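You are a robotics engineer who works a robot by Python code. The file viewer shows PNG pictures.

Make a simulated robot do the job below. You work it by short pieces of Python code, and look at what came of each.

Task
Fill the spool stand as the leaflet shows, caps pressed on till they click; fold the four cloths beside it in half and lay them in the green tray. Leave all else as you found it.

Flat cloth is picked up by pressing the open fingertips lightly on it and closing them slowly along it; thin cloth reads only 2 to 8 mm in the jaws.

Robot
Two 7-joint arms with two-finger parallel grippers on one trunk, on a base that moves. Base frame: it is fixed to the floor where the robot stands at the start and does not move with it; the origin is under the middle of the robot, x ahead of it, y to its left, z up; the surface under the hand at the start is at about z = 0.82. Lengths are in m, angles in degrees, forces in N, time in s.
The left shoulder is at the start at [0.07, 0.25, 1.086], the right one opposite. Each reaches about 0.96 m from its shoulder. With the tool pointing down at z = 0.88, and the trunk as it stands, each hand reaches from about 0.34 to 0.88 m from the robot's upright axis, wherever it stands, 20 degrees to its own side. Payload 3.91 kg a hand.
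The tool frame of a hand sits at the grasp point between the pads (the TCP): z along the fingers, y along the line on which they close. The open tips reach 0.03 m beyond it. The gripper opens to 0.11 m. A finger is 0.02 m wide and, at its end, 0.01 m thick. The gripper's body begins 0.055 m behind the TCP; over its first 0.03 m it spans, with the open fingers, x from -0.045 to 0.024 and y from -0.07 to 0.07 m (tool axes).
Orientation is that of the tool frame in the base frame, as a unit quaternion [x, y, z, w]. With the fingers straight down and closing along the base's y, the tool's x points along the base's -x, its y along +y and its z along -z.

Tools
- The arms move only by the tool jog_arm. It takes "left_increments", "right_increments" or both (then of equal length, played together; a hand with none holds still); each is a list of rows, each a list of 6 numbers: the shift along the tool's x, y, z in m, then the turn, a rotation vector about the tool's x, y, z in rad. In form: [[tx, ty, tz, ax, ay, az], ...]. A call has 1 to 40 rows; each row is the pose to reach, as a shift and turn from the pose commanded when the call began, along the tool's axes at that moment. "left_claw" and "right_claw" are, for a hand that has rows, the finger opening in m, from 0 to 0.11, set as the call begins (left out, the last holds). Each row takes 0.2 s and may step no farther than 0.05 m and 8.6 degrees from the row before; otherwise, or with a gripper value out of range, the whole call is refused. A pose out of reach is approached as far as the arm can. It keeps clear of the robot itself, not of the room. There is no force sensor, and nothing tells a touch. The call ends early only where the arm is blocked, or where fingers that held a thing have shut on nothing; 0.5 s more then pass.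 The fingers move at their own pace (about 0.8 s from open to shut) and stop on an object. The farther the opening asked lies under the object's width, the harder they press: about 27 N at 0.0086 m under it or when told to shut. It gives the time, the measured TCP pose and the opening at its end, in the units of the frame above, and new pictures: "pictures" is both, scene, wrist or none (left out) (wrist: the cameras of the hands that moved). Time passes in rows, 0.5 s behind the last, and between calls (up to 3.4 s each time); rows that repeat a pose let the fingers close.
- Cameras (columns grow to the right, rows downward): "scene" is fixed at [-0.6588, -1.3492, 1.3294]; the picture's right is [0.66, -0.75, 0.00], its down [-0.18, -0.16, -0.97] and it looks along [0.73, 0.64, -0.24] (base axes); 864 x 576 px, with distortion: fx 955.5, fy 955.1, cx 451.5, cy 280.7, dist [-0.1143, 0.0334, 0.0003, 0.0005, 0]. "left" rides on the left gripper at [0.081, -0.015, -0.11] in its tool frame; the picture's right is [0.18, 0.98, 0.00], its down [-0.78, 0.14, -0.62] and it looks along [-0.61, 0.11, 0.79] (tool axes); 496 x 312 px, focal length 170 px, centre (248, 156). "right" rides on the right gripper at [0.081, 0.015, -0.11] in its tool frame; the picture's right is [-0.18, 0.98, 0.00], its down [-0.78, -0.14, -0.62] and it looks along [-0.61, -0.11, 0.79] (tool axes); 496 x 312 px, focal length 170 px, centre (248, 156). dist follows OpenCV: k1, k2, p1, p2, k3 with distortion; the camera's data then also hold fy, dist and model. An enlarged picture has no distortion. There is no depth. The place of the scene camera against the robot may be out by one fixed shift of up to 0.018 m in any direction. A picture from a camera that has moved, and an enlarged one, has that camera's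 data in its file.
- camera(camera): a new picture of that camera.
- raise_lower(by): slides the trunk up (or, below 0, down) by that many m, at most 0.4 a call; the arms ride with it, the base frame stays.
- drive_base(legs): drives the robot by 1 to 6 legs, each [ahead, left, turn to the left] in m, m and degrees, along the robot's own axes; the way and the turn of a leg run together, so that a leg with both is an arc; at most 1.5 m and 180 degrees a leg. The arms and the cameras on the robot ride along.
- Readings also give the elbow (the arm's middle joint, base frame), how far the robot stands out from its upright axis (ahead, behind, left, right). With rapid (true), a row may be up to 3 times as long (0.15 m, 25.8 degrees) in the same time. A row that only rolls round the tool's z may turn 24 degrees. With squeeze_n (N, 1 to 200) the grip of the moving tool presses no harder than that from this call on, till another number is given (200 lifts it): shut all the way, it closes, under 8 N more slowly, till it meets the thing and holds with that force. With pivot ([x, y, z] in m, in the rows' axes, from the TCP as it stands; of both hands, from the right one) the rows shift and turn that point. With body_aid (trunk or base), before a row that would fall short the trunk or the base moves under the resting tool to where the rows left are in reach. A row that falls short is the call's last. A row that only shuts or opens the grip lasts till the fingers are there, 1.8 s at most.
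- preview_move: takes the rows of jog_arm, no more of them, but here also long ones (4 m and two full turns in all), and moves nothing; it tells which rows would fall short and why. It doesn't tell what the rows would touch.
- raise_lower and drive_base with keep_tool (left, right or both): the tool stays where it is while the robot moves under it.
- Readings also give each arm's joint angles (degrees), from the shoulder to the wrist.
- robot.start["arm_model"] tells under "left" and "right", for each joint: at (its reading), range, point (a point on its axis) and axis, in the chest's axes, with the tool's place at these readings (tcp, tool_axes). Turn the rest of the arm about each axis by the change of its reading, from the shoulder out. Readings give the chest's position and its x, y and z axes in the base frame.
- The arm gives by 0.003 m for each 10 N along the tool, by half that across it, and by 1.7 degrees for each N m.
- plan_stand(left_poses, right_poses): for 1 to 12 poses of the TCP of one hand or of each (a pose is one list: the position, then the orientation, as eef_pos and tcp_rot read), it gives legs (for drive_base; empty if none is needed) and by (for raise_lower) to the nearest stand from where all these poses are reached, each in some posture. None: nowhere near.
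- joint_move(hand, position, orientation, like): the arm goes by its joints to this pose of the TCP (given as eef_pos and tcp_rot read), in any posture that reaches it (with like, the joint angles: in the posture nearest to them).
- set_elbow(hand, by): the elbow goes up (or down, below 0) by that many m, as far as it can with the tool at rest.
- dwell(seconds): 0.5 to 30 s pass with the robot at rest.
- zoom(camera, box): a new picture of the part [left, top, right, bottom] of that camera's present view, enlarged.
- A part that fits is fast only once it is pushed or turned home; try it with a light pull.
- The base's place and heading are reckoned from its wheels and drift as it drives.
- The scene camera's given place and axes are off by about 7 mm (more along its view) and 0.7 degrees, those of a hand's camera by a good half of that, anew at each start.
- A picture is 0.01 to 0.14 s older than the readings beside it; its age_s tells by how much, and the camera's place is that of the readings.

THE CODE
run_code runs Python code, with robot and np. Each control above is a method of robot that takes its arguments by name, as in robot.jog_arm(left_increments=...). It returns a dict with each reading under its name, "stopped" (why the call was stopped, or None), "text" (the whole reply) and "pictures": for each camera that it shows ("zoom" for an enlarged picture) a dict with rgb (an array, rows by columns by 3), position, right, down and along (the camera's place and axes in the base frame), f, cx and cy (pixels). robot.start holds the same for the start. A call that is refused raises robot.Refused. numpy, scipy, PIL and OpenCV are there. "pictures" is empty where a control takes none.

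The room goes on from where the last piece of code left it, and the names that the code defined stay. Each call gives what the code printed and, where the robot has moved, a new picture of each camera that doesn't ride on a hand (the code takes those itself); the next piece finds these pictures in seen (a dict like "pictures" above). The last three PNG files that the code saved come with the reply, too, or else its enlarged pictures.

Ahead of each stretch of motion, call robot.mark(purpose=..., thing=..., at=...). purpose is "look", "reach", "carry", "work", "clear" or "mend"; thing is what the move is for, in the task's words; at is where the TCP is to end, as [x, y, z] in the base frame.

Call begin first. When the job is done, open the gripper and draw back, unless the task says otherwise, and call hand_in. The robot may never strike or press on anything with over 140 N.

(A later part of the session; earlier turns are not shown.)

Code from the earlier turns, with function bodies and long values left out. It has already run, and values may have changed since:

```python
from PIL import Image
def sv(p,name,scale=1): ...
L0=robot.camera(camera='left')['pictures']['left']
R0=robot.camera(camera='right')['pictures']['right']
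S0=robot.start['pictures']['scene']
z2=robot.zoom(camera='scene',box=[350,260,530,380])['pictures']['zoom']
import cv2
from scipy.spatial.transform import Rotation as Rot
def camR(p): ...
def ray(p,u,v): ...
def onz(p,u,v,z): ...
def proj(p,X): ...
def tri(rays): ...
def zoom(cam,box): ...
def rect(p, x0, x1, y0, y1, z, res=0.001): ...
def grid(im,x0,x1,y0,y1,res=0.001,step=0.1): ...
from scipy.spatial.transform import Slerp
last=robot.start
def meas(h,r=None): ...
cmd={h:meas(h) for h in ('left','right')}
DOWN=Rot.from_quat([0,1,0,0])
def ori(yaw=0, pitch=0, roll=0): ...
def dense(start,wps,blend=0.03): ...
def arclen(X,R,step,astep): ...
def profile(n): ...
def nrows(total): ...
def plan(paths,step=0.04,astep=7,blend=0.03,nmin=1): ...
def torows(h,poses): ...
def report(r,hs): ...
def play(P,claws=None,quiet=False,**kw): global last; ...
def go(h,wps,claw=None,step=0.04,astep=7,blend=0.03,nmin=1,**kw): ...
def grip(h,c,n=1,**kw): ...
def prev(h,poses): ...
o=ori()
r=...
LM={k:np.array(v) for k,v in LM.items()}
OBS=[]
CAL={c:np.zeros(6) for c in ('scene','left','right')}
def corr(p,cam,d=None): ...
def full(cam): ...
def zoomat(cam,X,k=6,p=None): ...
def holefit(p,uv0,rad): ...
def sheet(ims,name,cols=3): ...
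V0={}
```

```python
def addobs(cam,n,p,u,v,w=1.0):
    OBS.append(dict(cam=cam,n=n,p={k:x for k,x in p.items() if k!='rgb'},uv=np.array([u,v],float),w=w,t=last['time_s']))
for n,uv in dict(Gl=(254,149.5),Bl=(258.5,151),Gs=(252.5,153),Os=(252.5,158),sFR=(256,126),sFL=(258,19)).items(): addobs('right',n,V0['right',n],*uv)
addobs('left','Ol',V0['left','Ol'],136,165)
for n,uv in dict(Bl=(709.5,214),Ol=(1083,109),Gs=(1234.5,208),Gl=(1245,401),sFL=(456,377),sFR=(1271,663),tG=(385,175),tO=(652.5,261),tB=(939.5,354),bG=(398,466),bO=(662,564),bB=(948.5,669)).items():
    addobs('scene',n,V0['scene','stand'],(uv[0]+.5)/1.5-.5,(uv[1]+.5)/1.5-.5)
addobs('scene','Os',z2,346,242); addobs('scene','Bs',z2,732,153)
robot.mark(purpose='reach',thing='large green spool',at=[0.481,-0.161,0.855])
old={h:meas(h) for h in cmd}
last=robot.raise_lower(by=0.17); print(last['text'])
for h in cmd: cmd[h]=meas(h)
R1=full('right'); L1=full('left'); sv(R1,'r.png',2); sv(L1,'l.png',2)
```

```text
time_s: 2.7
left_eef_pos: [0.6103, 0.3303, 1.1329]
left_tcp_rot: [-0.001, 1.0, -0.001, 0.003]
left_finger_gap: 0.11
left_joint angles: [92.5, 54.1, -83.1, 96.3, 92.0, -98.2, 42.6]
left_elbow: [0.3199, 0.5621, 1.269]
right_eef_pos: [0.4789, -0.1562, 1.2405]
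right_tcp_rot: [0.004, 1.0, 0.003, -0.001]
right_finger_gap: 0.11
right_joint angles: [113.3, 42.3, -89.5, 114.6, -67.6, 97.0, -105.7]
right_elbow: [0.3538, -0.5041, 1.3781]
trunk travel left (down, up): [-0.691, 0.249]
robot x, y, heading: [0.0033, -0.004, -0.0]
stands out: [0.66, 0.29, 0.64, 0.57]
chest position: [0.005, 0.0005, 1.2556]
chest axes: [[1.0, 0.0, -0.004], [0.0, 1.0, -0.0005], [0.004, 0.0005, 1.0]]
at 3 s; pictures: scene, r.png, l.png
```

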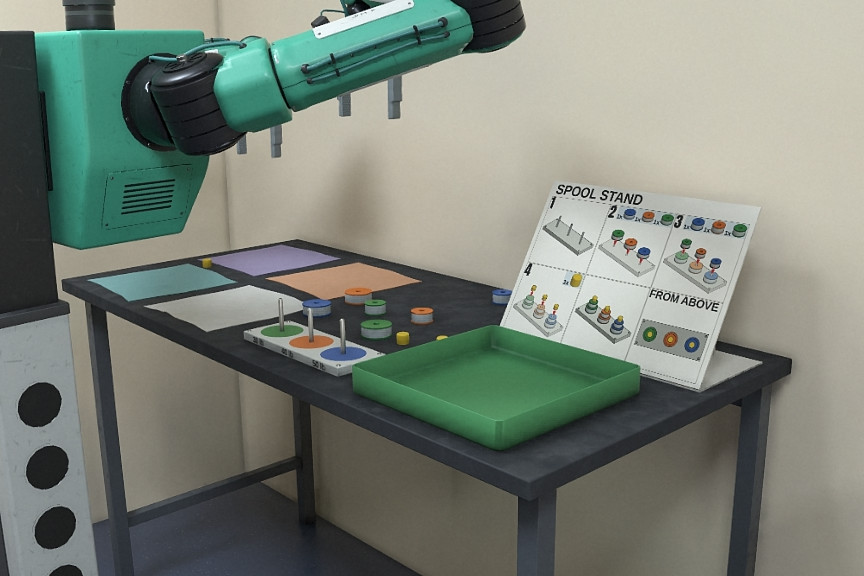

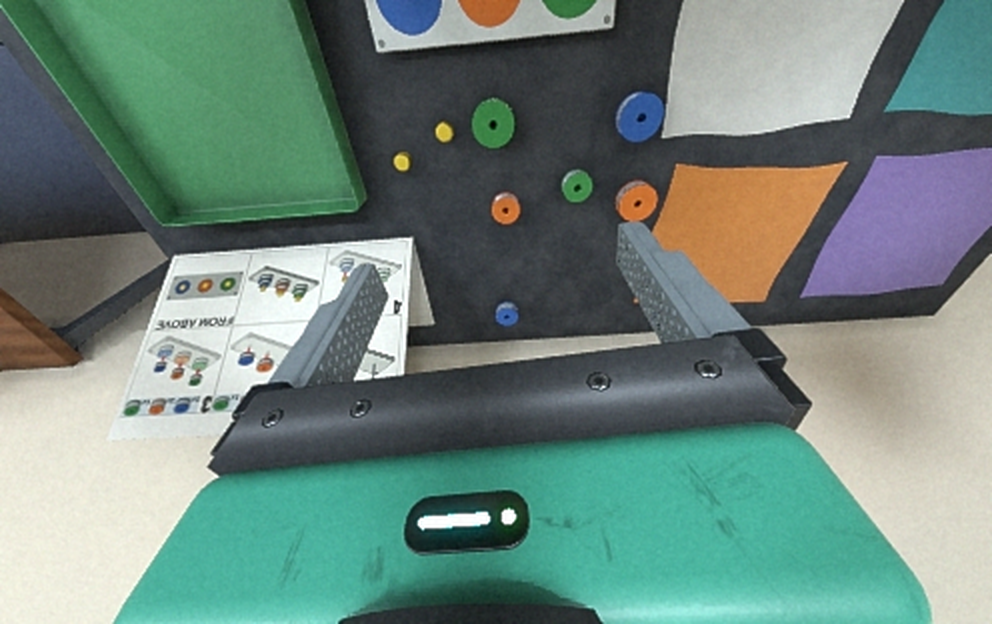

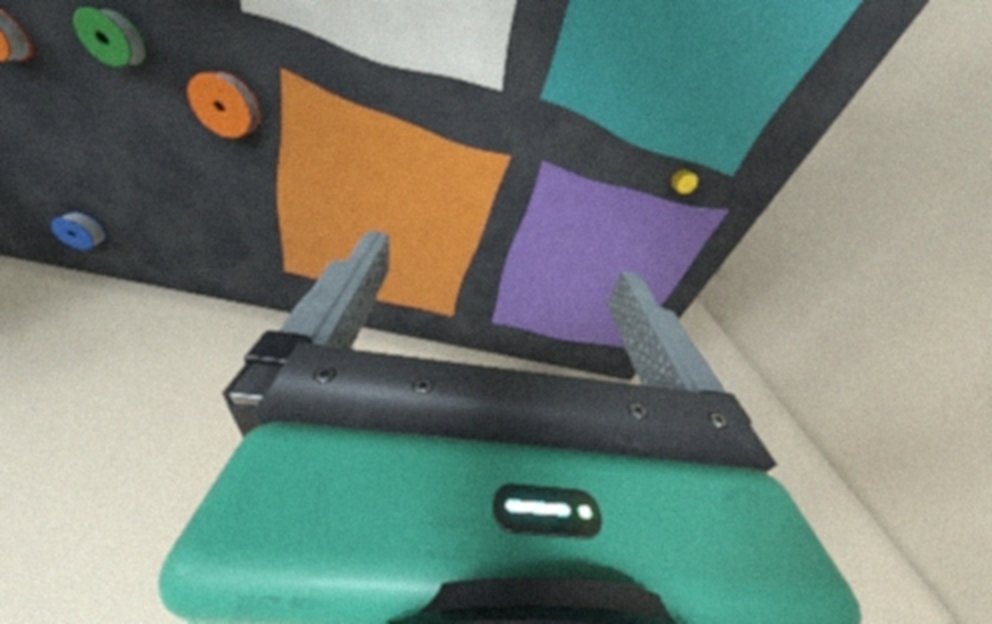

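```python
from scipy import ndimage as ndi
def holeauto(p,uv0,rad):
    u,v=holefit(p,uv0,rad)
    im=cv2.GaussianBlur(np.asarray(p['rgb']).astype('float32').max(2),(0,0),0.7)
    H,W=im.shape; yy,xx=np.mgrid[:H,:W]
    rr=np.hypot(xx-u,yy-v)
    face=np.percentile(im[(rr<rad*2.0)],80)
    m=ndi.binary_fill_holes((im<0.78*face)&(rr<rad*2.0))
    lab,n=ndi.label(m); m=lab==lab[v,u]
    return float(xx[m].mean()),float(yy[m].mean()),m
def holeobs(cam,n,p=None,pz=None,add=True,k=6):
    z=pz or zoomat(cam,LM[n],k=k,p=p)
    c=corr(z,cam); uv0=proj(c,LM[n])[0]
    dep=(LM[n]-c['position'])@c['along']; rad=0.0055*z['f']/dep
    u,v,m=holeauto(z,uv0,rad)
    if add: addobs(cam,n,z,u,v)
    im=np.asarray(z['rgb']).astype('uint8').copy()
    im[m&~ndi.binary_erosion(m)]=(255,0,255)
    cv2.drawMarker(im,(int(round(u)),int(round(v))),(255,255,255),0,7,1)
    cv2.putText(im,n,(5,15),0,0.5,(255,255,0),1)
    return im
ims=[holeobs('right',n,R1) for n in ['Gl','Bl','Gs','Os','Ol','Bs']]+[holeobs('left',n,L1) for n in ['Ol','Gs','Bs']]
V1={n:zoomat('right',LM[n],p=R1) for n in ['sFR','sFL']}
V1['cap3']=zoomat('left',LM['cap3'],p=L1)
sheet(ims+[np.asarray(v['rgb']) for v in V1.values()],'a.png')
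S1=seen['scene']
zc=zoom('scene',[60,225,300,345]); sv(zc,'b.png',1.5)
```

```text
at 3 s; pictures: a.png, b.png
```

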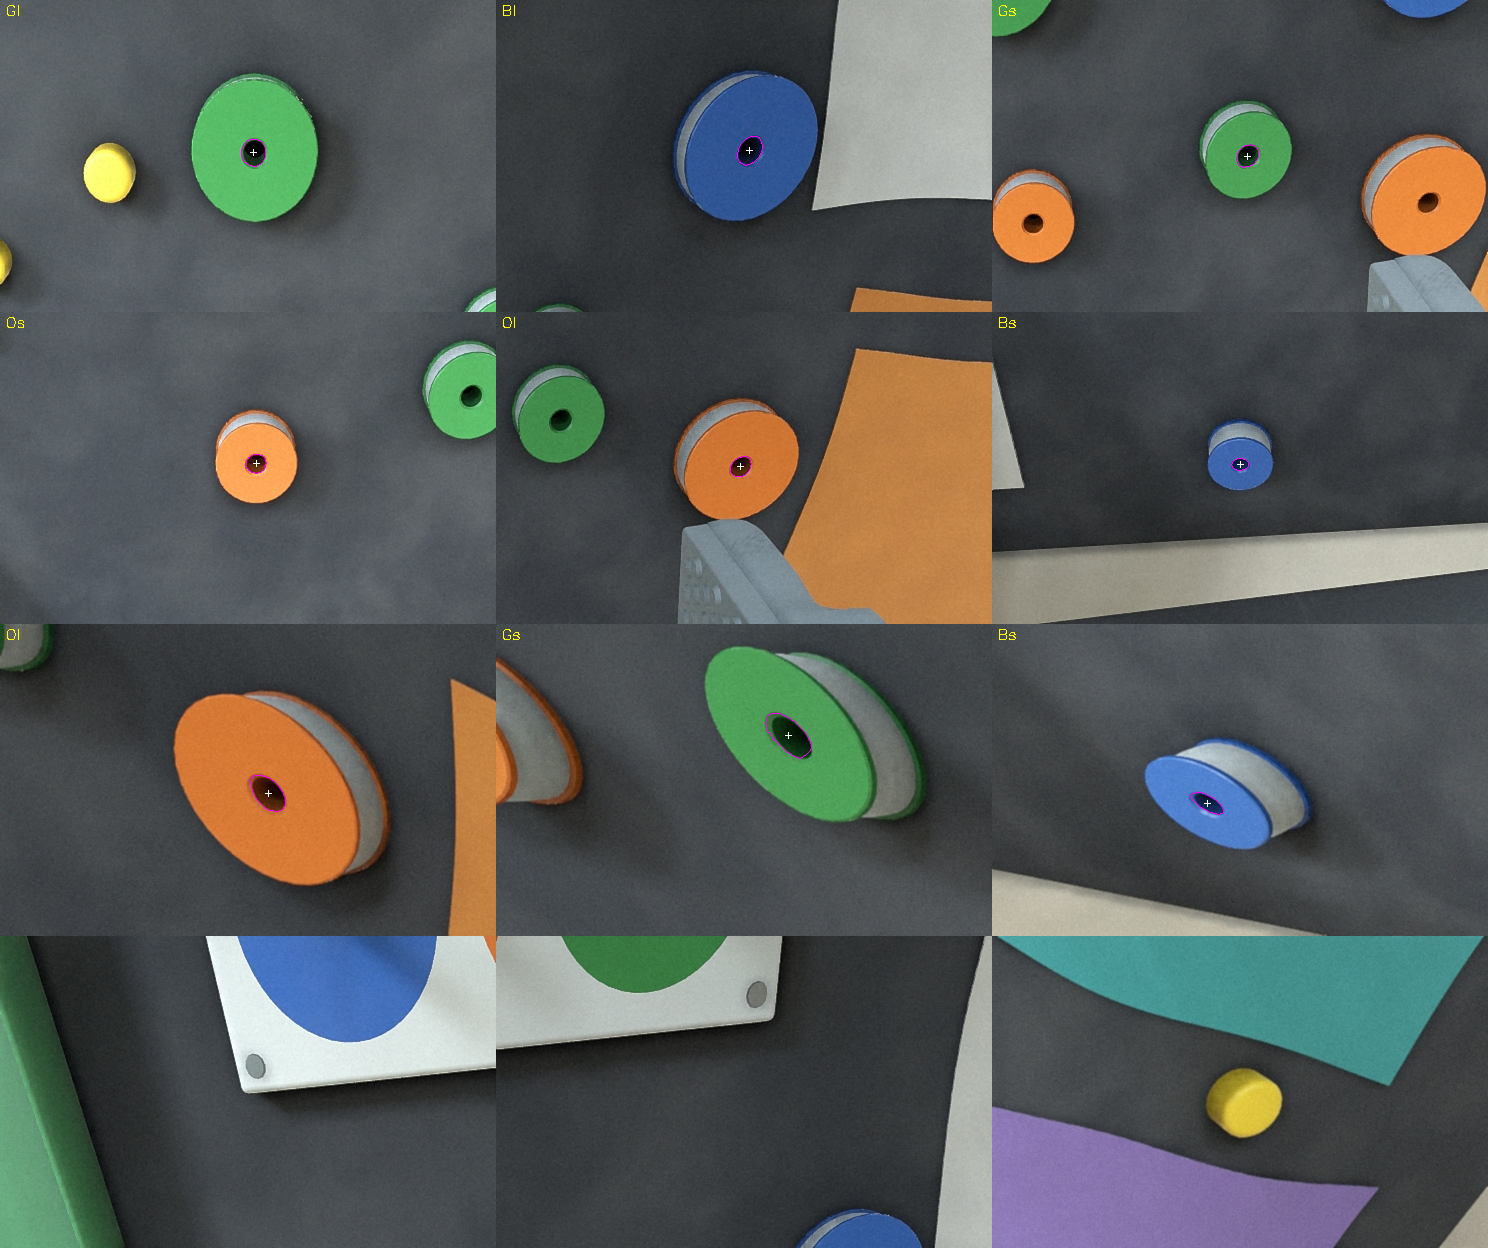

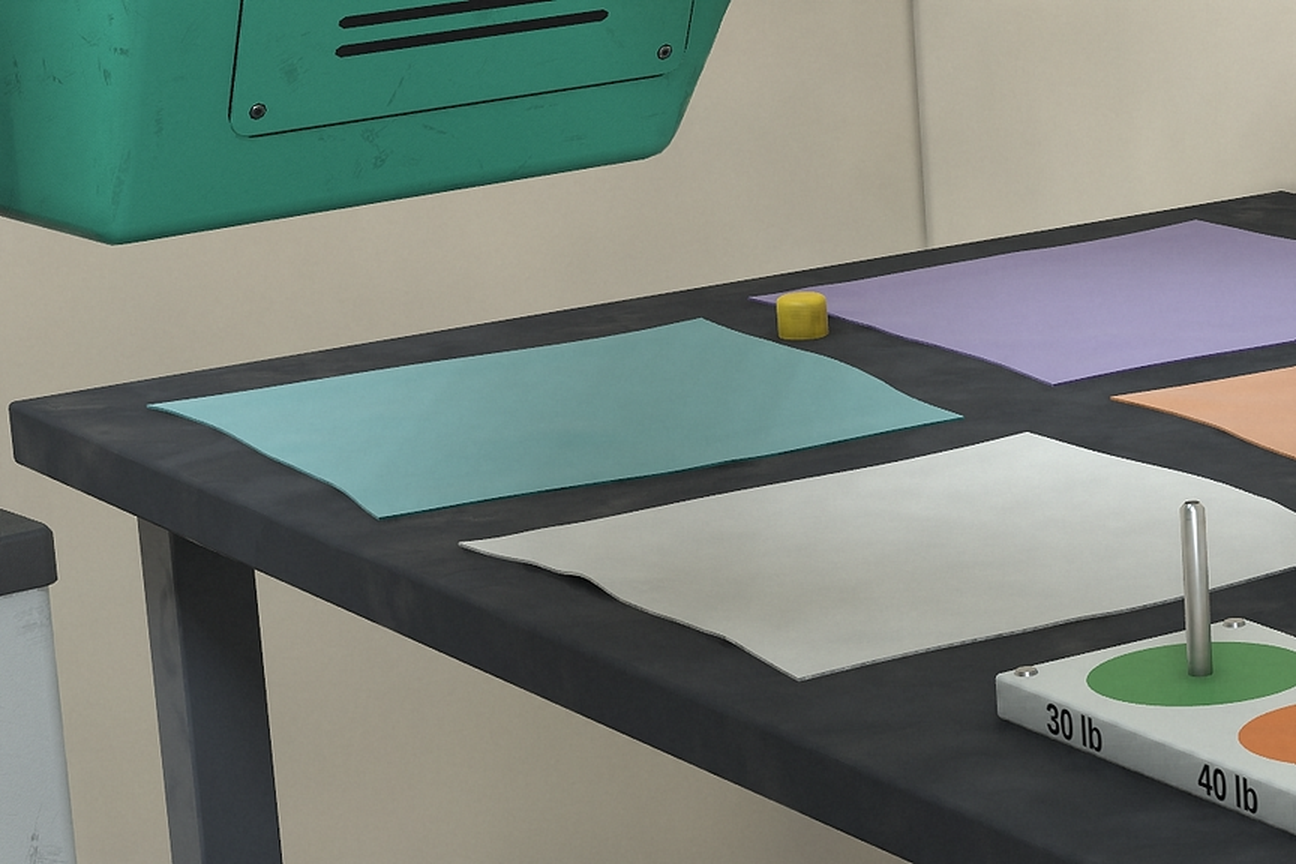

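```python
from scipy.optimize import least_squares
addobs('right','sFR',V1['sFR'],255.5,1066-936); addobs('right','sFL',V1['sFL'],756.5-496,995-936)
for k,(x,y) in dict(G=(0.358,-0.05),O=(0.351,-0.139),B=(0.344,-0.227)).items():
    LM['b'+k]=np.array([x,y,0.835]); LM['t'+k]=np.array([x,y,0.896])
GROUPS=[['Gl','Bl','Ol'],['Gs','Bs','Os'],['sFR','sFL'],['bG','bO','bB'],['tG','tO','tB']]
VOFF={}
def ba(verbose=True,viewsig=0.0007):
    names=sorted({o['n'] for o in OBS}); cams=list(CAL)
    views=sorted({(o['cam'],o['t']) for o in OBS if o['cam']!='scene'})
    x0=np.concatenate([CAL[c] for c in cams]+[LM[n] for n in names]+[np.zeros(6*len(views))])
    def unpack(x):
        C={c:x[6*i:6*i+6] for i,c in enumerate(cams)}; k=6*len(cams)
        L={n:x[k+3*i:k+3*i+3] for i,n in enumerate(names)}; k+=3*len(names)
        Vv={v:x[k+6*i:k+6*i+6] for i,v in enumerate(views)}
        return C,L,Vv
    pre=[(camR(o['p']),np.array(o['p']['position'],float),np.array([(o['uv'][0]-o['p']['cx'])/o['p']['f'],(o['uv'][1]-o['p']['cy'])/o['p']['f']])) for o in OBS]
    def obsres(C,L,Vv):
        out=[]
        for o,(R,t,xy) in zip(OBS,pre):
            d=C[o['cam']]+Vv.get((o['cam'],o['t']),0)
            c=R@(L[o['n']]-t)-d[:3]; c=c-np.cross(d[3:],c)+0.5*np.cross(d[3:],np.cross(d[3:],c))
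            out.append((c[:2]-xy*c[2]))
        return np.array(out)
    W=np.array([o['w'] for o in OBS])[:,None]
    def f(x):
        C,L,Vv=unpack(x); r=[(obsres(C,L,Vv)*W).ravel()/0.0004]
        for c in cams:
            s=(0.010,0.010) if c=='scene' else (0.003,0.005)
            r+= [C[c][:3]/s[0],C[c][3:]/s[1]]
        for v in views: r+=[Vv[v][:3]/viewsig,Vv[v][3:]/0.0015]
        for g in GROUPS:
            g=[n for n in g if n in L]
            if len(g)>1:
                zz=np.array([L[n][2] for n in g]); r.append((zz-zz.mean())/0.0003)
        for k in 'GOB':
            if 'b'+k in L and 't'+k in L: r.append((L['b'+k]-L['t'+k])[:2]/0.0002)
        if all(k in L for k in('bG','bO','bB')):
            r.append((L['bG']+L['bB']-2*L['bO'])/0.0002)
            r.append([(L['sFL'][2]-L['bG'][2]-0.0017)/0.0006])
        return np.concatenate(r)
    s=least_squares(f,x0,x_scale=0.001,loss='soft_l1',f_scale=2.0)
    C,L,Vv=unpack(s.x); CAL.update({k:v.copy() for k,v in C.items()}); LM.update({k:v.copy() for k,v in L.items()}); VOFF.update(Vv)
    res=obsres(C,L,Vv)*1000
    if verbose:
        for c in cams: print(c,'mm',np.round(C[c][:3]*1000,1),'deg',np.round(np.degrees(C[c][3:]),2))
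        for n in names: print(n,LM[n])
        print('rms mm',np.sqrt((res**2).mean()),'worst',[(OBS[i]['cam'],OBS[i]['n'],OBS[i]['t'],np.round(res[i],2).tolist()) for i in np.argsort(-np.linalg.norm(res,axis=1))[:3]])
        print('views',{k:np.round(v[:3]*1000,1).tolist() for k,v in Vv.items()})
ba()
```

```text
scene mm [-10.9   4.7  -5.6] deg [0.16 0.2  0.31]
left mm [-2.  -0.8 -1.8] deg [ 0.37 -0.19  0.13]
right mm [2.5 1.2 1.7] deg [-0.12  0.32 -0.49]
Bl [0.5078 0.0376 0.8424]
Bs [ 0.8083 -0.1881  0.8425]
Gl [ 0.4815 -0.1561  0.8424]
Gs [ 0.585  -0.0474  0.8424]
Ol [0.6246 0.0425 0.8424]
Os [ 0.6003 -0.1578  0.8424]
bB [ 0.3383 -0.2239  0.8359]
bG [ 0.355  -0.0443  0.836 ]
bO [ 0.3467 -0.1341  0.8359]
sFL [ 0.4001 -0.0075  0.8377]
sFR [ 0.3751 -0.2709  0.8377]
tB [ 0.3383 -0.2239  0.8962]
tG [ 0.355  -0.0443  0.8962]
tO [ 0.3467 -0.1341  0.8962]
rms mm 0.10094614924923764 worst [('right', 'Bl', 0.0, [-0.27, 0.1]), ('scene', 'tO', 0.0, [-0.27, 0.01]), ('scene', 'bO', 0.0, [0.23, -0.06])]
views {('left', 0.0): [-0.0, 0.2, 0.0], ('left', 2.7): [-0.1, -0.2, -0.1], ('right', 0.0): [0.1, -0.1, 0.2], ('right', 2.7): [-0.0, 0.2, -0.1]}
at 3 s; pictures: none, as the robot has not moved
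```

```python
def drawpoly(im,c,pts,col=(255,0,255),closed=False,s=1):
    uv=(proj(c,np.array(pts))+0.5)*s-0.5
    cv2.polylines(im,[np.round(uv*16).astype('int32')],closed,col,1,cv2.LINE_AA,4)
def up(z,s): return cv2.resize(np.asarray(z['rgb']).astype('uint8'),None,fx=s,fy=s,interpolation=cv2.INTER_CUBIC)
def fingers(im,c,h,s=1):
    p,R=meas(h); g=last[h+'_finger_gap']/2
    for sg in(-1,1):
        T=lambda l:[p+R.apply([x,sg*y,z]) for x,y,z in l]
        drawpoly(im,c,T([(0.01,g,-0.01),(0.01,g,0.03),(-0.01,g,0.03),(-0.01,g,-0.01)]),s=s)
        drawpoly(im,c,T([(0.01,g+.01,0.0),(0.01,g+.01,0.03),(-0.01,g+.01,0.03),(-0.01,g+.01,0.0)]),(0,255,255),s=s)
        drawpoly(im,c,T([(0.01,g,0.03),(0.01,g+.01,0.03)]),(0,255,255),s=s)
ims=[];FZ={}
for h in('right','left'):
    p,R=meas(h)
    for sg in(-1,1):
        z=zoomat(h,p+R.apply([0,sg*0.058,0.015]),k=5); FZ[h,sg]=z; im=up(z,1.5); fingers(im,corr(z,h),h,1.5); ims.append(im)
sheet(ims,'a.png',2)
ims=[]
for h in('right','left'):
    p,R=meas(h)
    z=zoomat('scene',p+R.apply([0,0,0.0])); FZ['scene',h]=z; im=up(z,1); fingers(im,corr(z,'scene'),h,1); ims.append(im)
sheet(ims,'b.png',2)
```

```text
at 3 s; pictures: a.png, b.png
```

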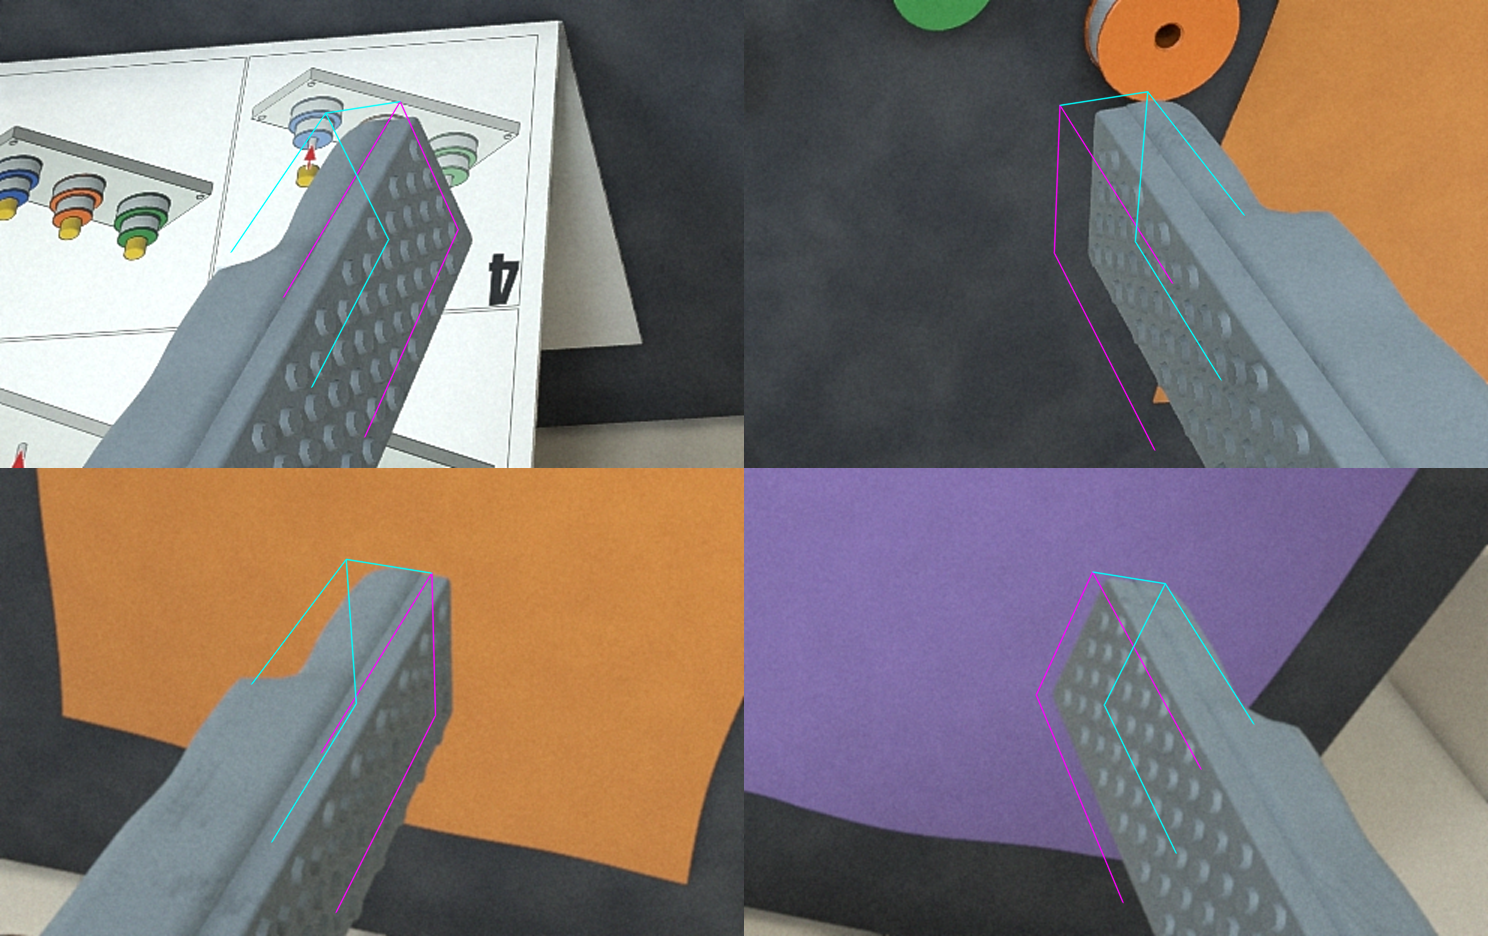

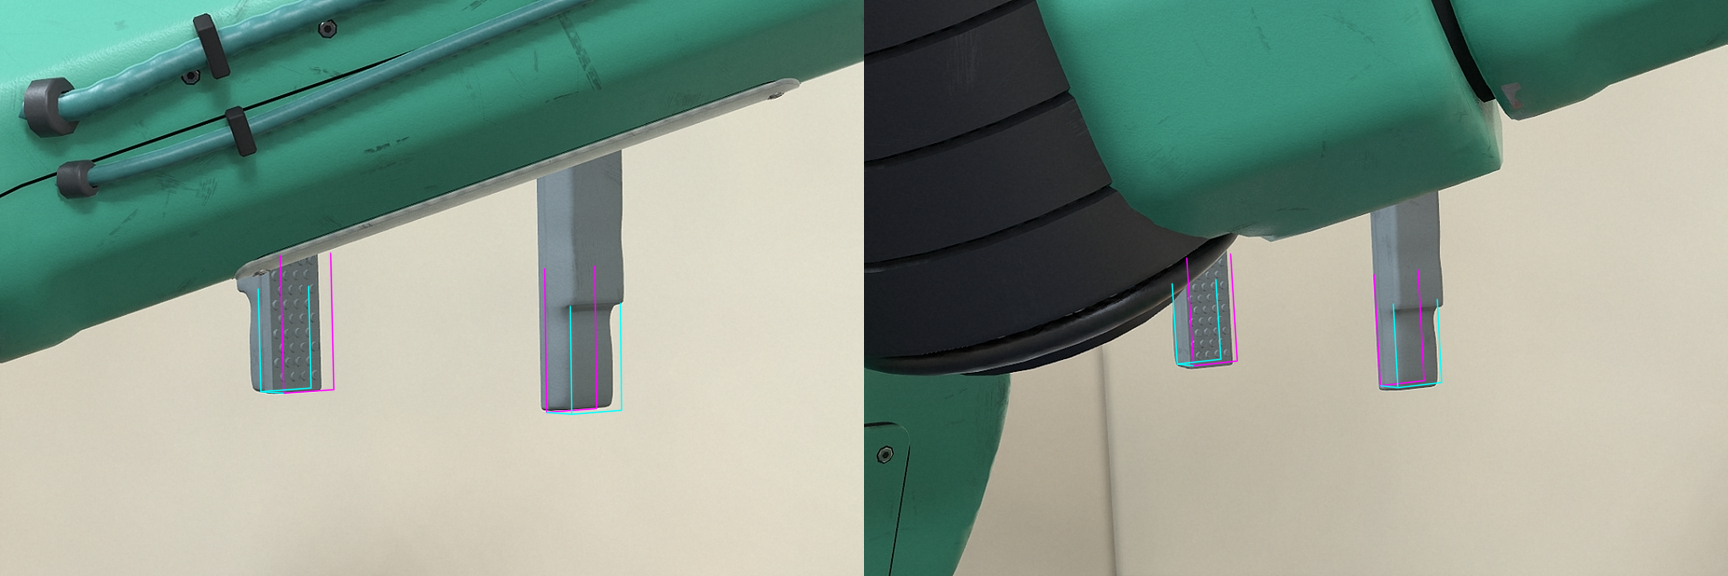

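```python
FO=[]
for (h,sg),(a,b) in {('right',-1):((411,117),(472,240)),('right',1):((352,113),(345,258)),('left',-1):((450,110),(452,242)),('left',1):((363,109),(309,230))}.items():
    z=FZ[h,sg]; p,R=meas(h)
    for x,uv in((0.0093,a),(-0.0093,b)):
        uv=(np.array(uv)+.5)/1.5-.5
        FO.append((h,camR(z)@(p+R.apply([x,sg*0.0555,0.0297])-np.array(z['position'])),np.array([(uv[0]-z['cx'])/z['f'],(uv[1]-z['cy'])/z['f']])))
def fres(C):
    out=[]
    for h,c,xy in FO:
        d=C[h]; c=c-d[:3]; c=c-np.cross(d[3:],c); out.append(c[:2]-xy*c[2])
    return np.array(out)
import inspect
def ba(verbose=True,viewsig=0.001):
    names=sorted({o['n'] for o in OBS}); cams=list(CAL)
    views=sorted({(o['cam'],o['t']) for o in OBS if o['cam']!='scene'})
    x0=np.concatenate([CAL[c] for c in cams]+[LM[n] for n in names]+[VOFF.get(v,np.zeros(6)) for v in views])
    def unpack(x):
        C={c:x[6*i:6*i+6] for i,c in enumerate(cams)}; k=6*len(cams)
        L={n:x[k+3*i:k+3*i+3] for i,n in enumerate(names)}; k+=3*len(names)
        Vv={v:x[k+6*i:k+6*i+6] for i,v in enumerate(views)}
        return C,L,Vv
    Rs=np.array([camR(o['p']) for o in OBS]); ts=np.array([o['p']['position'] for o in OBS],float)
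    xy=np.array([[(o['uv'][0]-o['p']['cx'])/o['p']['f'],(o['uv'][1]-o['p']['cy'])/o['p']['f']] for o in OBS])
    def obsres(C,L,Vv):
        d=np.array([C[o['cam']]+Vv.get((o['cam'],o['t']),0) for o in OBS]); X=np.array([L[o['n']] for o in OBS])
        c=np.einsum('nij,nj->ni',Rs,X-ts)-d[:,:3]; w=d[:,3:]
        c=c-np.cross(w,c)+0.5*np.cross(w,np.cross(w,c))
        return c[:,:2]-xy*c[:,2:]
    W=np.array([o['w'] for o in OBS])[:,None]
    def f(x):
        C,L,Vv=unpack(x); r=[(obsres(C,L,Vv)*W).ravel()/0.0003,fres(C).ravel()/0.0008]
        for c in cams:
            s=(0.010,0.010) if c=='scene' else (0.003,0.005)
            r+= [C[c][:3]/s[0],C[c][3:]/s[1]]
        for v in views: r+=[Vv[v][:3]/viewsig,Vv[v][3:]/0.002]
        for g in GROUPS:
            g=[n for n in g if n in L]
            if len(g)>1:
                zz=np.array([L[n][2] for n in g]); r.append((zz-zz.mean())/0.0003)
        for k in 'GOB':
            if 'b'+k in L and 't'+k in L: r.append((L['b'+k]-L['t'+k])[:2]/0.0002)
        if all(k in L for k in('bG','bO','bB')):
            r.append((L['bG']+L['bB']-2*L['bO'])/0.0002)
            r.append([(L['sFL'][2]-L['bG'][2]-0.0017)/0.0006])
        return np.concatenate(r)
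    s=least_squares(f,x0,x_scale=0.001,loss='soft_l1',f_scale=2.0,max_nfev=30)
    C,L,Vv=unpack(s.x); CAL.update({k:v.copy() for k,v in C.items()}); LM.update({k:v.copy() for k,v in L.items()}); VOFF.update({k:v.copy() for k,v in Vv.items()})
    res=obsres(C,L,Vv)*1000
    if verbose:
        for c in cams: print(c,'mm',np.round(C[c][:3]*1000,1),'deg',np.round(np.degrees(C[c][3:]),2))
        print('  '.join('%s %s'%(n,LM[n]) for n in names))
        print('rms mm',np.sqrt((res**2).mean()),'worst',[(OBS[i]['cam'],OBS[i]['n'],OBS[i]['t'],np.round(res[i],2).tolist()) for i in np.argsort(-np.linalg.norm(res,axis=1))[:3]])
        print('fingers',np.round(fres(C)*1000,1).tolist())
        print('views',{k:np.round(v[:3]*1000,1).tolist() for k,v in Vv.items()})
ba()
X=LM['Gl']
robot.mark(purpose='reach',thing='large green spool',at=[X[0],X[1],0.855])
r=go('right',[([X[0],X[1],0.93],ori())],claw=0.082)
R2=full('right'); sv(R2,'r.png',2)
```

```text
scene mm [-10.1   7.   -4.9] deg [0.18 0.22 0.29]
left mm [-4.5 -0.8 -2.7] deg [ 0.41 -0.11  0.21]
right mm [-0.5 -0.2  3.5] deg [-0.16  0.32 -0.45]
Bl [0.5076 0.0346 0.8412]  Bs [ 0.8078 -0.1907  0.8415]  Gl [ 0.4812 -0.1587  0.8412]  Gs [ 0.5845 -0.0503  0.8414]  Ol [0.6243 0.0395 0.8412]  Os [ 0.5999 -0.1605  0.8413]  bB [ 0.3383 -0.2263  0.8346]  bG [ 0.355  -0.0471  0.8347]  bO [ 0.3466 -0.1367  0.8346]  sFL [ 0.4    -0.0105  0.8364]  sFR [ 0.3751 -0.2733  0.8365]  tB [ 0.3383 -0.2264  0.8949]  tG [ 0.355  -0.0471  0.8948]  tO [ 0.3467 -0.1368  0.8948]
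rms mm 0.09295274387162387 worst [('right', 'sFL', 0.0, [0.13, -0.22]), ('right', 'Bl', 0.0, [-0.24, 0.1]), ('scene', 'tO', 0.0, [-0.23, 0.01])]
fingers [[0.6, -0.1], [-0.3, -0.6], [-0.2, 0.6], [-0.3, -0.2], [-0.3, 0.4], [-0.3, 0.3], [0.2, 0.2], [0.3, -0.8]]
views {('left', 0.0): [0.1, -0.1, 0.1], ('left', 2.7): [-0.4, -0.2, 0.0], ('right', 0.0): [0.3, 0.2, 0.1], ('right', 2.7): [0.1, 0.2, -0.3]}
right at [ 0.4809 -0.159   0.9316] err mm [-0.3 -0.3  1.6] rot err [ 0.11 -0.11 -0.  ] gap 0.0821 elbow [0.3801, -0.5019, 1.229] q [85.8, 41.8, -106.8, 117.0, -102.4, 73.9, -102.5]
t 5.8 stopped None chest [0.005, 0.0007, 1.2572]
at 6 s; pictures: scene, r.png
```

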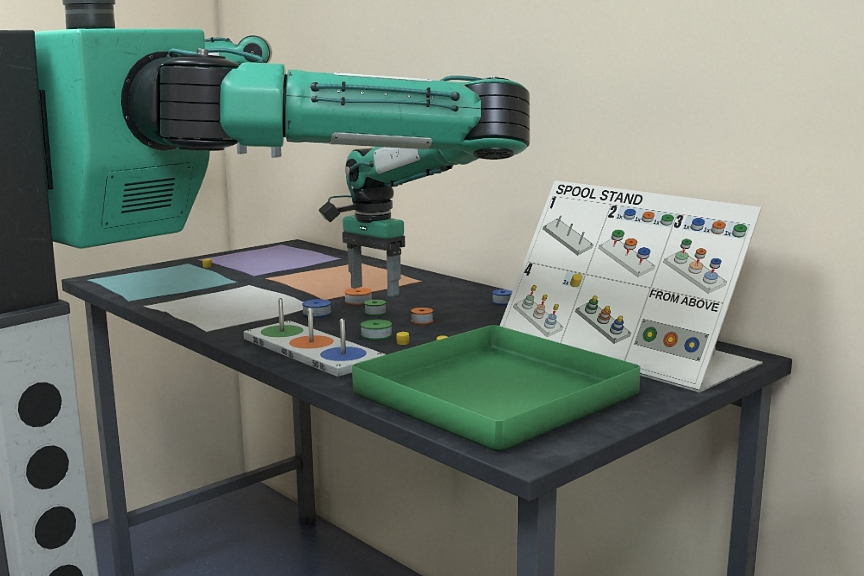

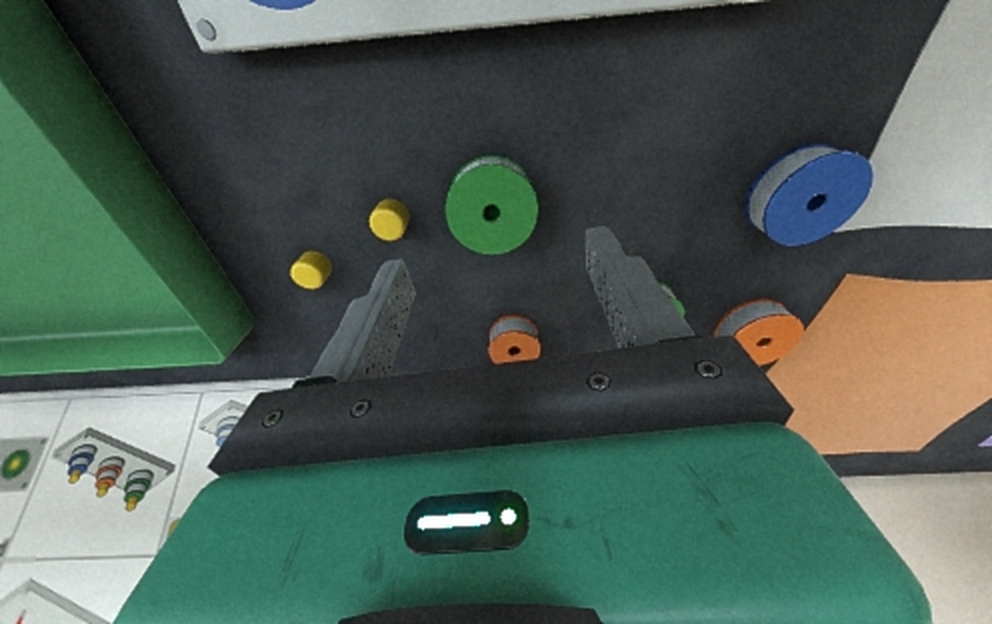

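```python
ims=[holeobs('right',n,R2) for n in ['Gl','Bl','Os','Ol']]
V2={n:zoomat('right',LM[n],p=R2) for n in ['sFR','cap1','cap2']}
sheet(ims+[np.asarray(v['rgb']) for v in V2.values()],'a.png')
ba()
```

```text
scene mm [ -9.1   8.3 -10.1] deg [0.18 0.24 0.27]
left mm [-4.6 -0.8 -2.6] deg [ 0.39 -0.09  0.22]
right mm [-0.1 -0.1  3.4] deg [-0.15  0.22 -0.52]
Bl [0.5077 0.0335 0.8397]  Bs [ 0.8088 -0.1924  0.8401]  Gl [ 0.4814 -0.1602  0.8397]  Gs [ 0.5849 -0.0516  0.8399]  Ol [0.6248 0.0384 0.8397]  Os [ 0.6004 -0.162   0.8398]  bB [ 0.338  -0.2279  0.8331]  bG [ 0.3547 -0.0483  0.8332]  bO [ 0.3464 -0.1381  0.8331]  sFL [ 0.3999 -0.0115  0.8349]  sFR [ 0.3748 -0.2752  0.835 ]  tB [ 0.338  -0.228   0.8935]  tG [ 0.3547 -0.0483  0.8934]  tO [ 0.3464 -0.1382  0.8935]
rms mm 0.08973390627023486 worst [('right', 'Bl', 0.0, [-0.26, 0.11]), ('right', 'sFL', 0.0, [0.12, -0.23]), ('scene', 'tO', 0.0, [-0.22, 0.01])]
fingers [[0.6, -0.2], [-0.3, -0.6], [-0.2, 0.6], [-0.3, -0.1], [-0.4, 0.4], [-0.3, 0.4], [0.3, 0.2], [0.4, -0.8]]
views {('left', 0.0): [0.2, -0.2, 0.2], ('left', 2.7): [-0.6, -0.2, 0.0], ('right', 0.0): [-0.4, 0.0, 0.5], ('right', 2.7): [-0.3, 0.3, -0.2], ('right', 5.8): [1.2, 0.1, -0.5]}
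at 6 s; pictures: a.png
```

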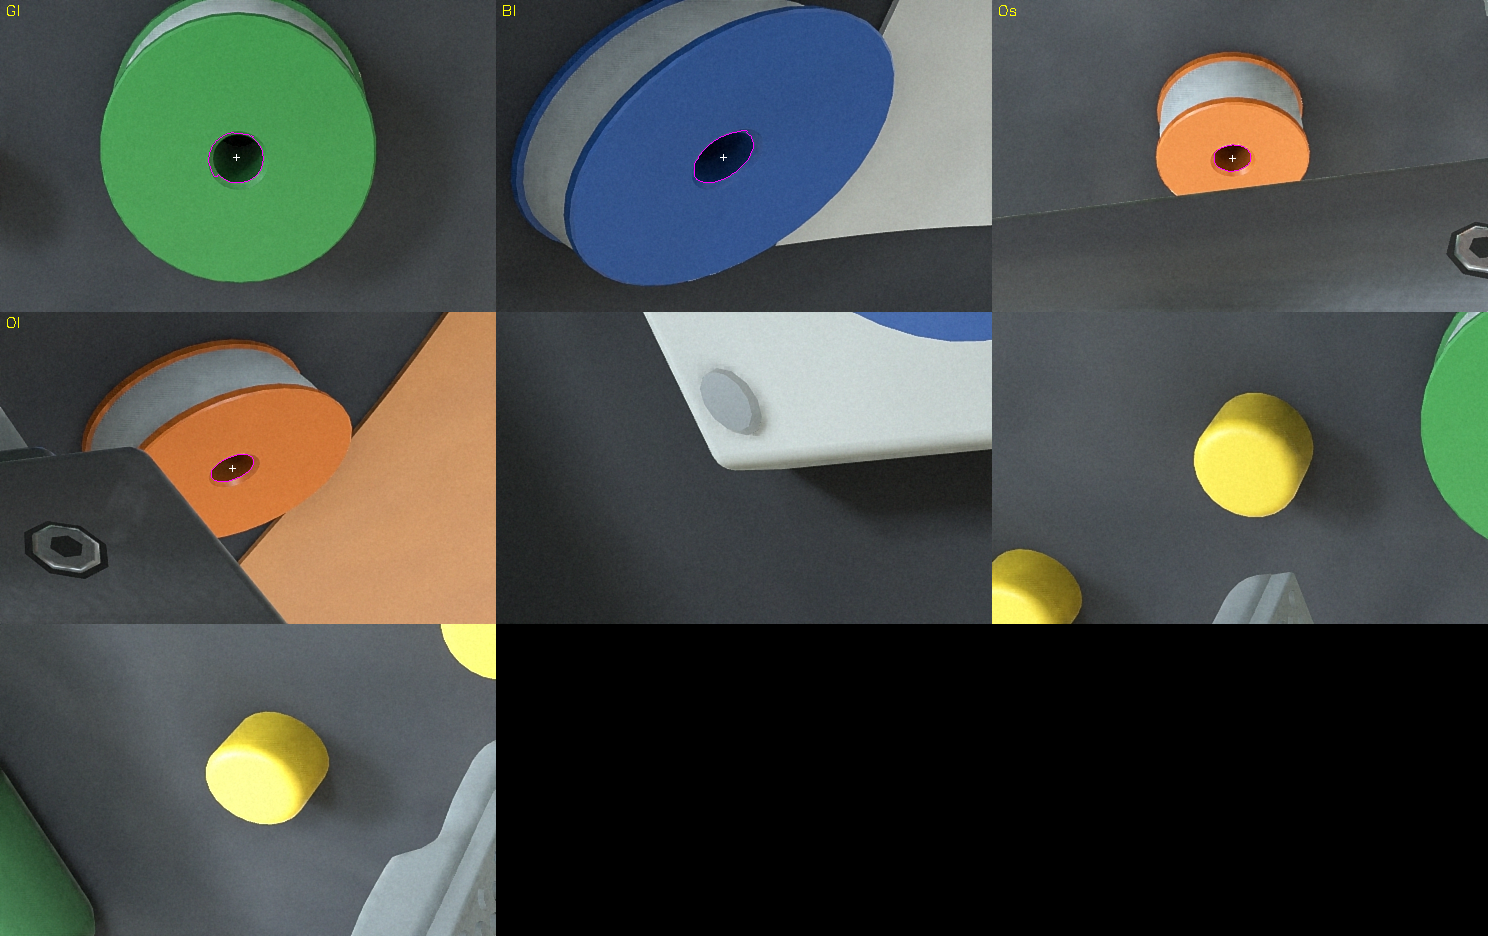

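```python
def sync(h): cmd[h]=meas(h)
def local(cam,n,z):
    o=[o for o in OBS if o['cam']==cam and o['n']==n][-1]
    return onz(corr(o['p'],cam),*o['uv'],z)
X=local('right','Gl',0.8397); print(X)
sync('right')
ZG=0.851
r=go('right',[([X[0],X[1],ZG],ori())],claw=0.072,step=0.03)
r=grip('right',0.0)
def inhand(h,ztop,name='a.png'):
    p,R=meas(h); LM['_h']=np.array([p[0],p[1],ztop])
    z=zoomat(h,LM['_h'],k=4); c=corr(z,h); uv0=proj(c,LM['_h'])[0]
    dep=(LM['_h']-c['position'])@c['along']; u,v,m=holeauto(z,uv0,0.0055*z['f']/dep)
    X=onz(c,u,v,ztop); im=up(z,1); im[m&~ndi.binary_erosion(m)]=(255,0,255)
    Image.fromarray(cv2.resize(im,None,fx=2,fy=2)).save(name)
    t=R.inv().apply(X-p); print('in hand (tool)',t); return t,z
tG,zz=inhand('right',0.8397)
sv(zoomat('scene',LM['Gl']),'b.png')
```

```text
[ 0.4811 -0.1618  0.8397]
right at [ 0.4813 -0.1621  0.8511] err mm [ 0.2 -0.3  0.1] rot err [-0.   -0.11  0.11] gap 0.0719 elbow [0.3841, -0.4899, 1.19] q [79.4, 39.5, -111.2, 111.5, -109.3, 67.6, -102.6]
t 7.0 stopped None chest [0.0052, 0.0008, 1.2552]
right at [ 0.4808 -0.1618  0.8513] err mm [-0.3 -0.   0.3] rot err [-0.11  0.11  0.  ] gap 0.0541 elbow [0.3841, -0.4899, 1.19] q [79.4, 39.4, -111.1, 111.5, -109.2, 67.7, -102.6]
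t 7.9 stopped None chest [0.0051, 0.0008, 1.2552]
in hand (tool) [-0.0004 -0.0004  0.0116]
at 8 s; pictures: scene, a.png, b.png
```

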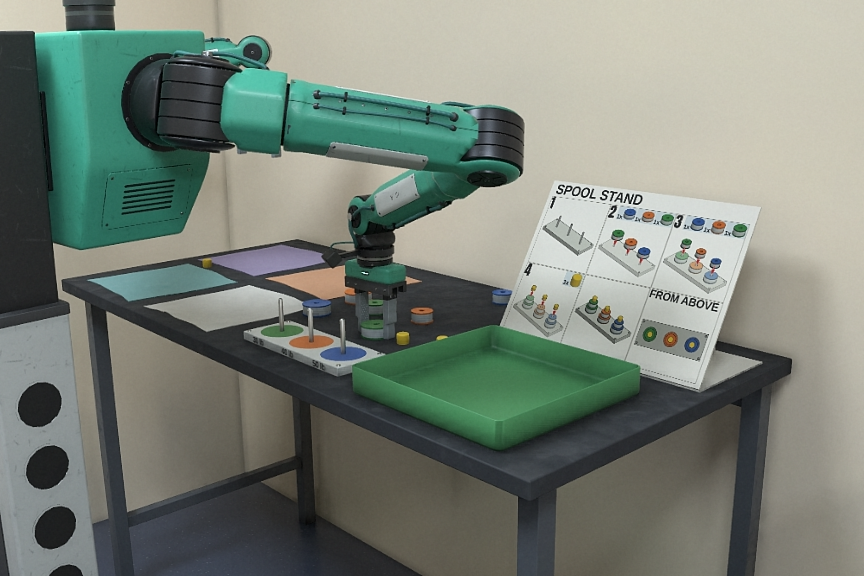

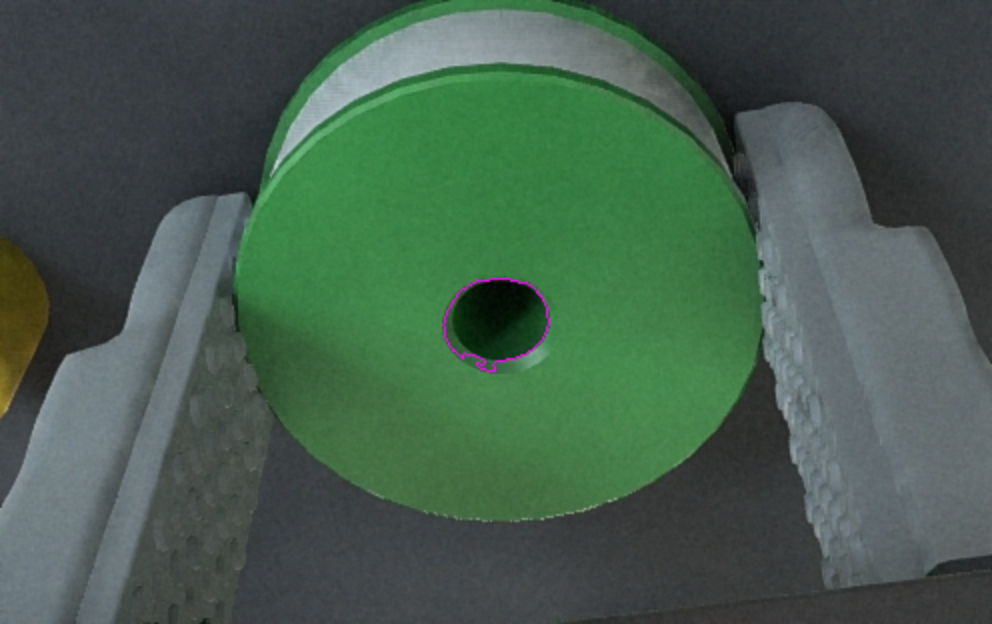

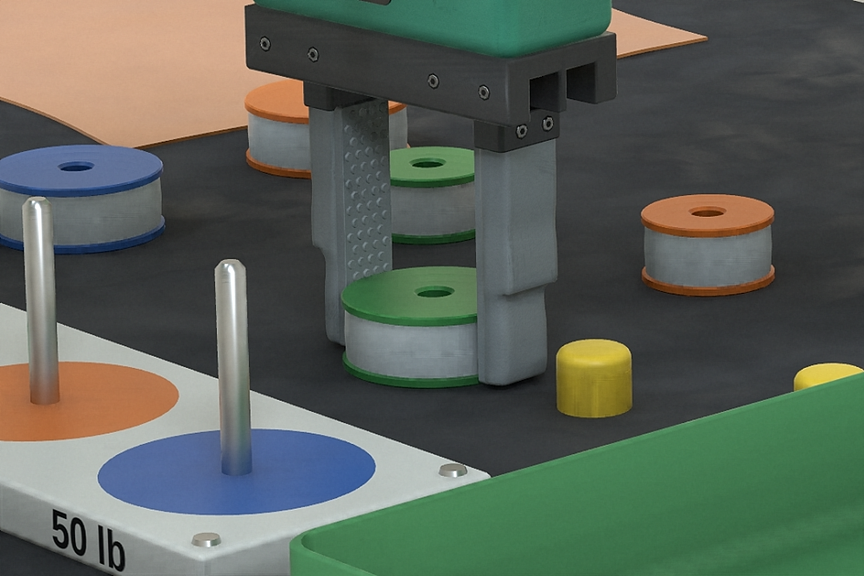

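```python
P=LM['tG']
robot.mark(purpose='carry',thing='large green spool',at=[P[0],P[1],0.868])
p=cmd['right'][0]
r=go('right',[([p[0],p[1],0.93],ori(),0.04),([P[0]+0.038,P[1],0.942],ori())],step=0.035)
R3=full('right'); sv(R3,'r.png',2)
def pinview(h,k,s=2,kk=5,at=None):
    z=zoomat(h,(LM['t'+k]+LM['b'+k])/2 if at is None else at,k=kk); c=corr(z,h); im=up(z,s)
    a=np.linspace(0,2*np.pi,40); ring=lambda X,r:X+np.stack([r*np.cos(a),r*np.sin(a),0*a],1)
    drawpoly(im,c,ring(LM['t'+k],0.0025),s=s); drawpoly(im,c,ring(LM['b'+k],0.004),s=s); drawpoly(im,c,ring(LM['b'+k],0.036),s=s)
    return z,im
zG,im=pinview('right','G',kk=3); Image.fromarray(im).save('a.png')
zGt=zoomat('right',LM['tG']); sv(zGt,'b.png',2)
```

```text
right at [ 0.3925 -0.0482  0.9421] err mm [-0.2  0.1  0.1] rot err [0.   0.11 0.  ] gap 0.0541 elbow [0.4361, -0.408, 1.215] q [84.2, 25.9, -105.6, 124.2, -104.8, 78.2, -79.4]
t 10.1 stopped None chest [0.0047, 0.0011, 1.2566]
at 10 s; pictures: scene, r.png, a.png, b.png
```

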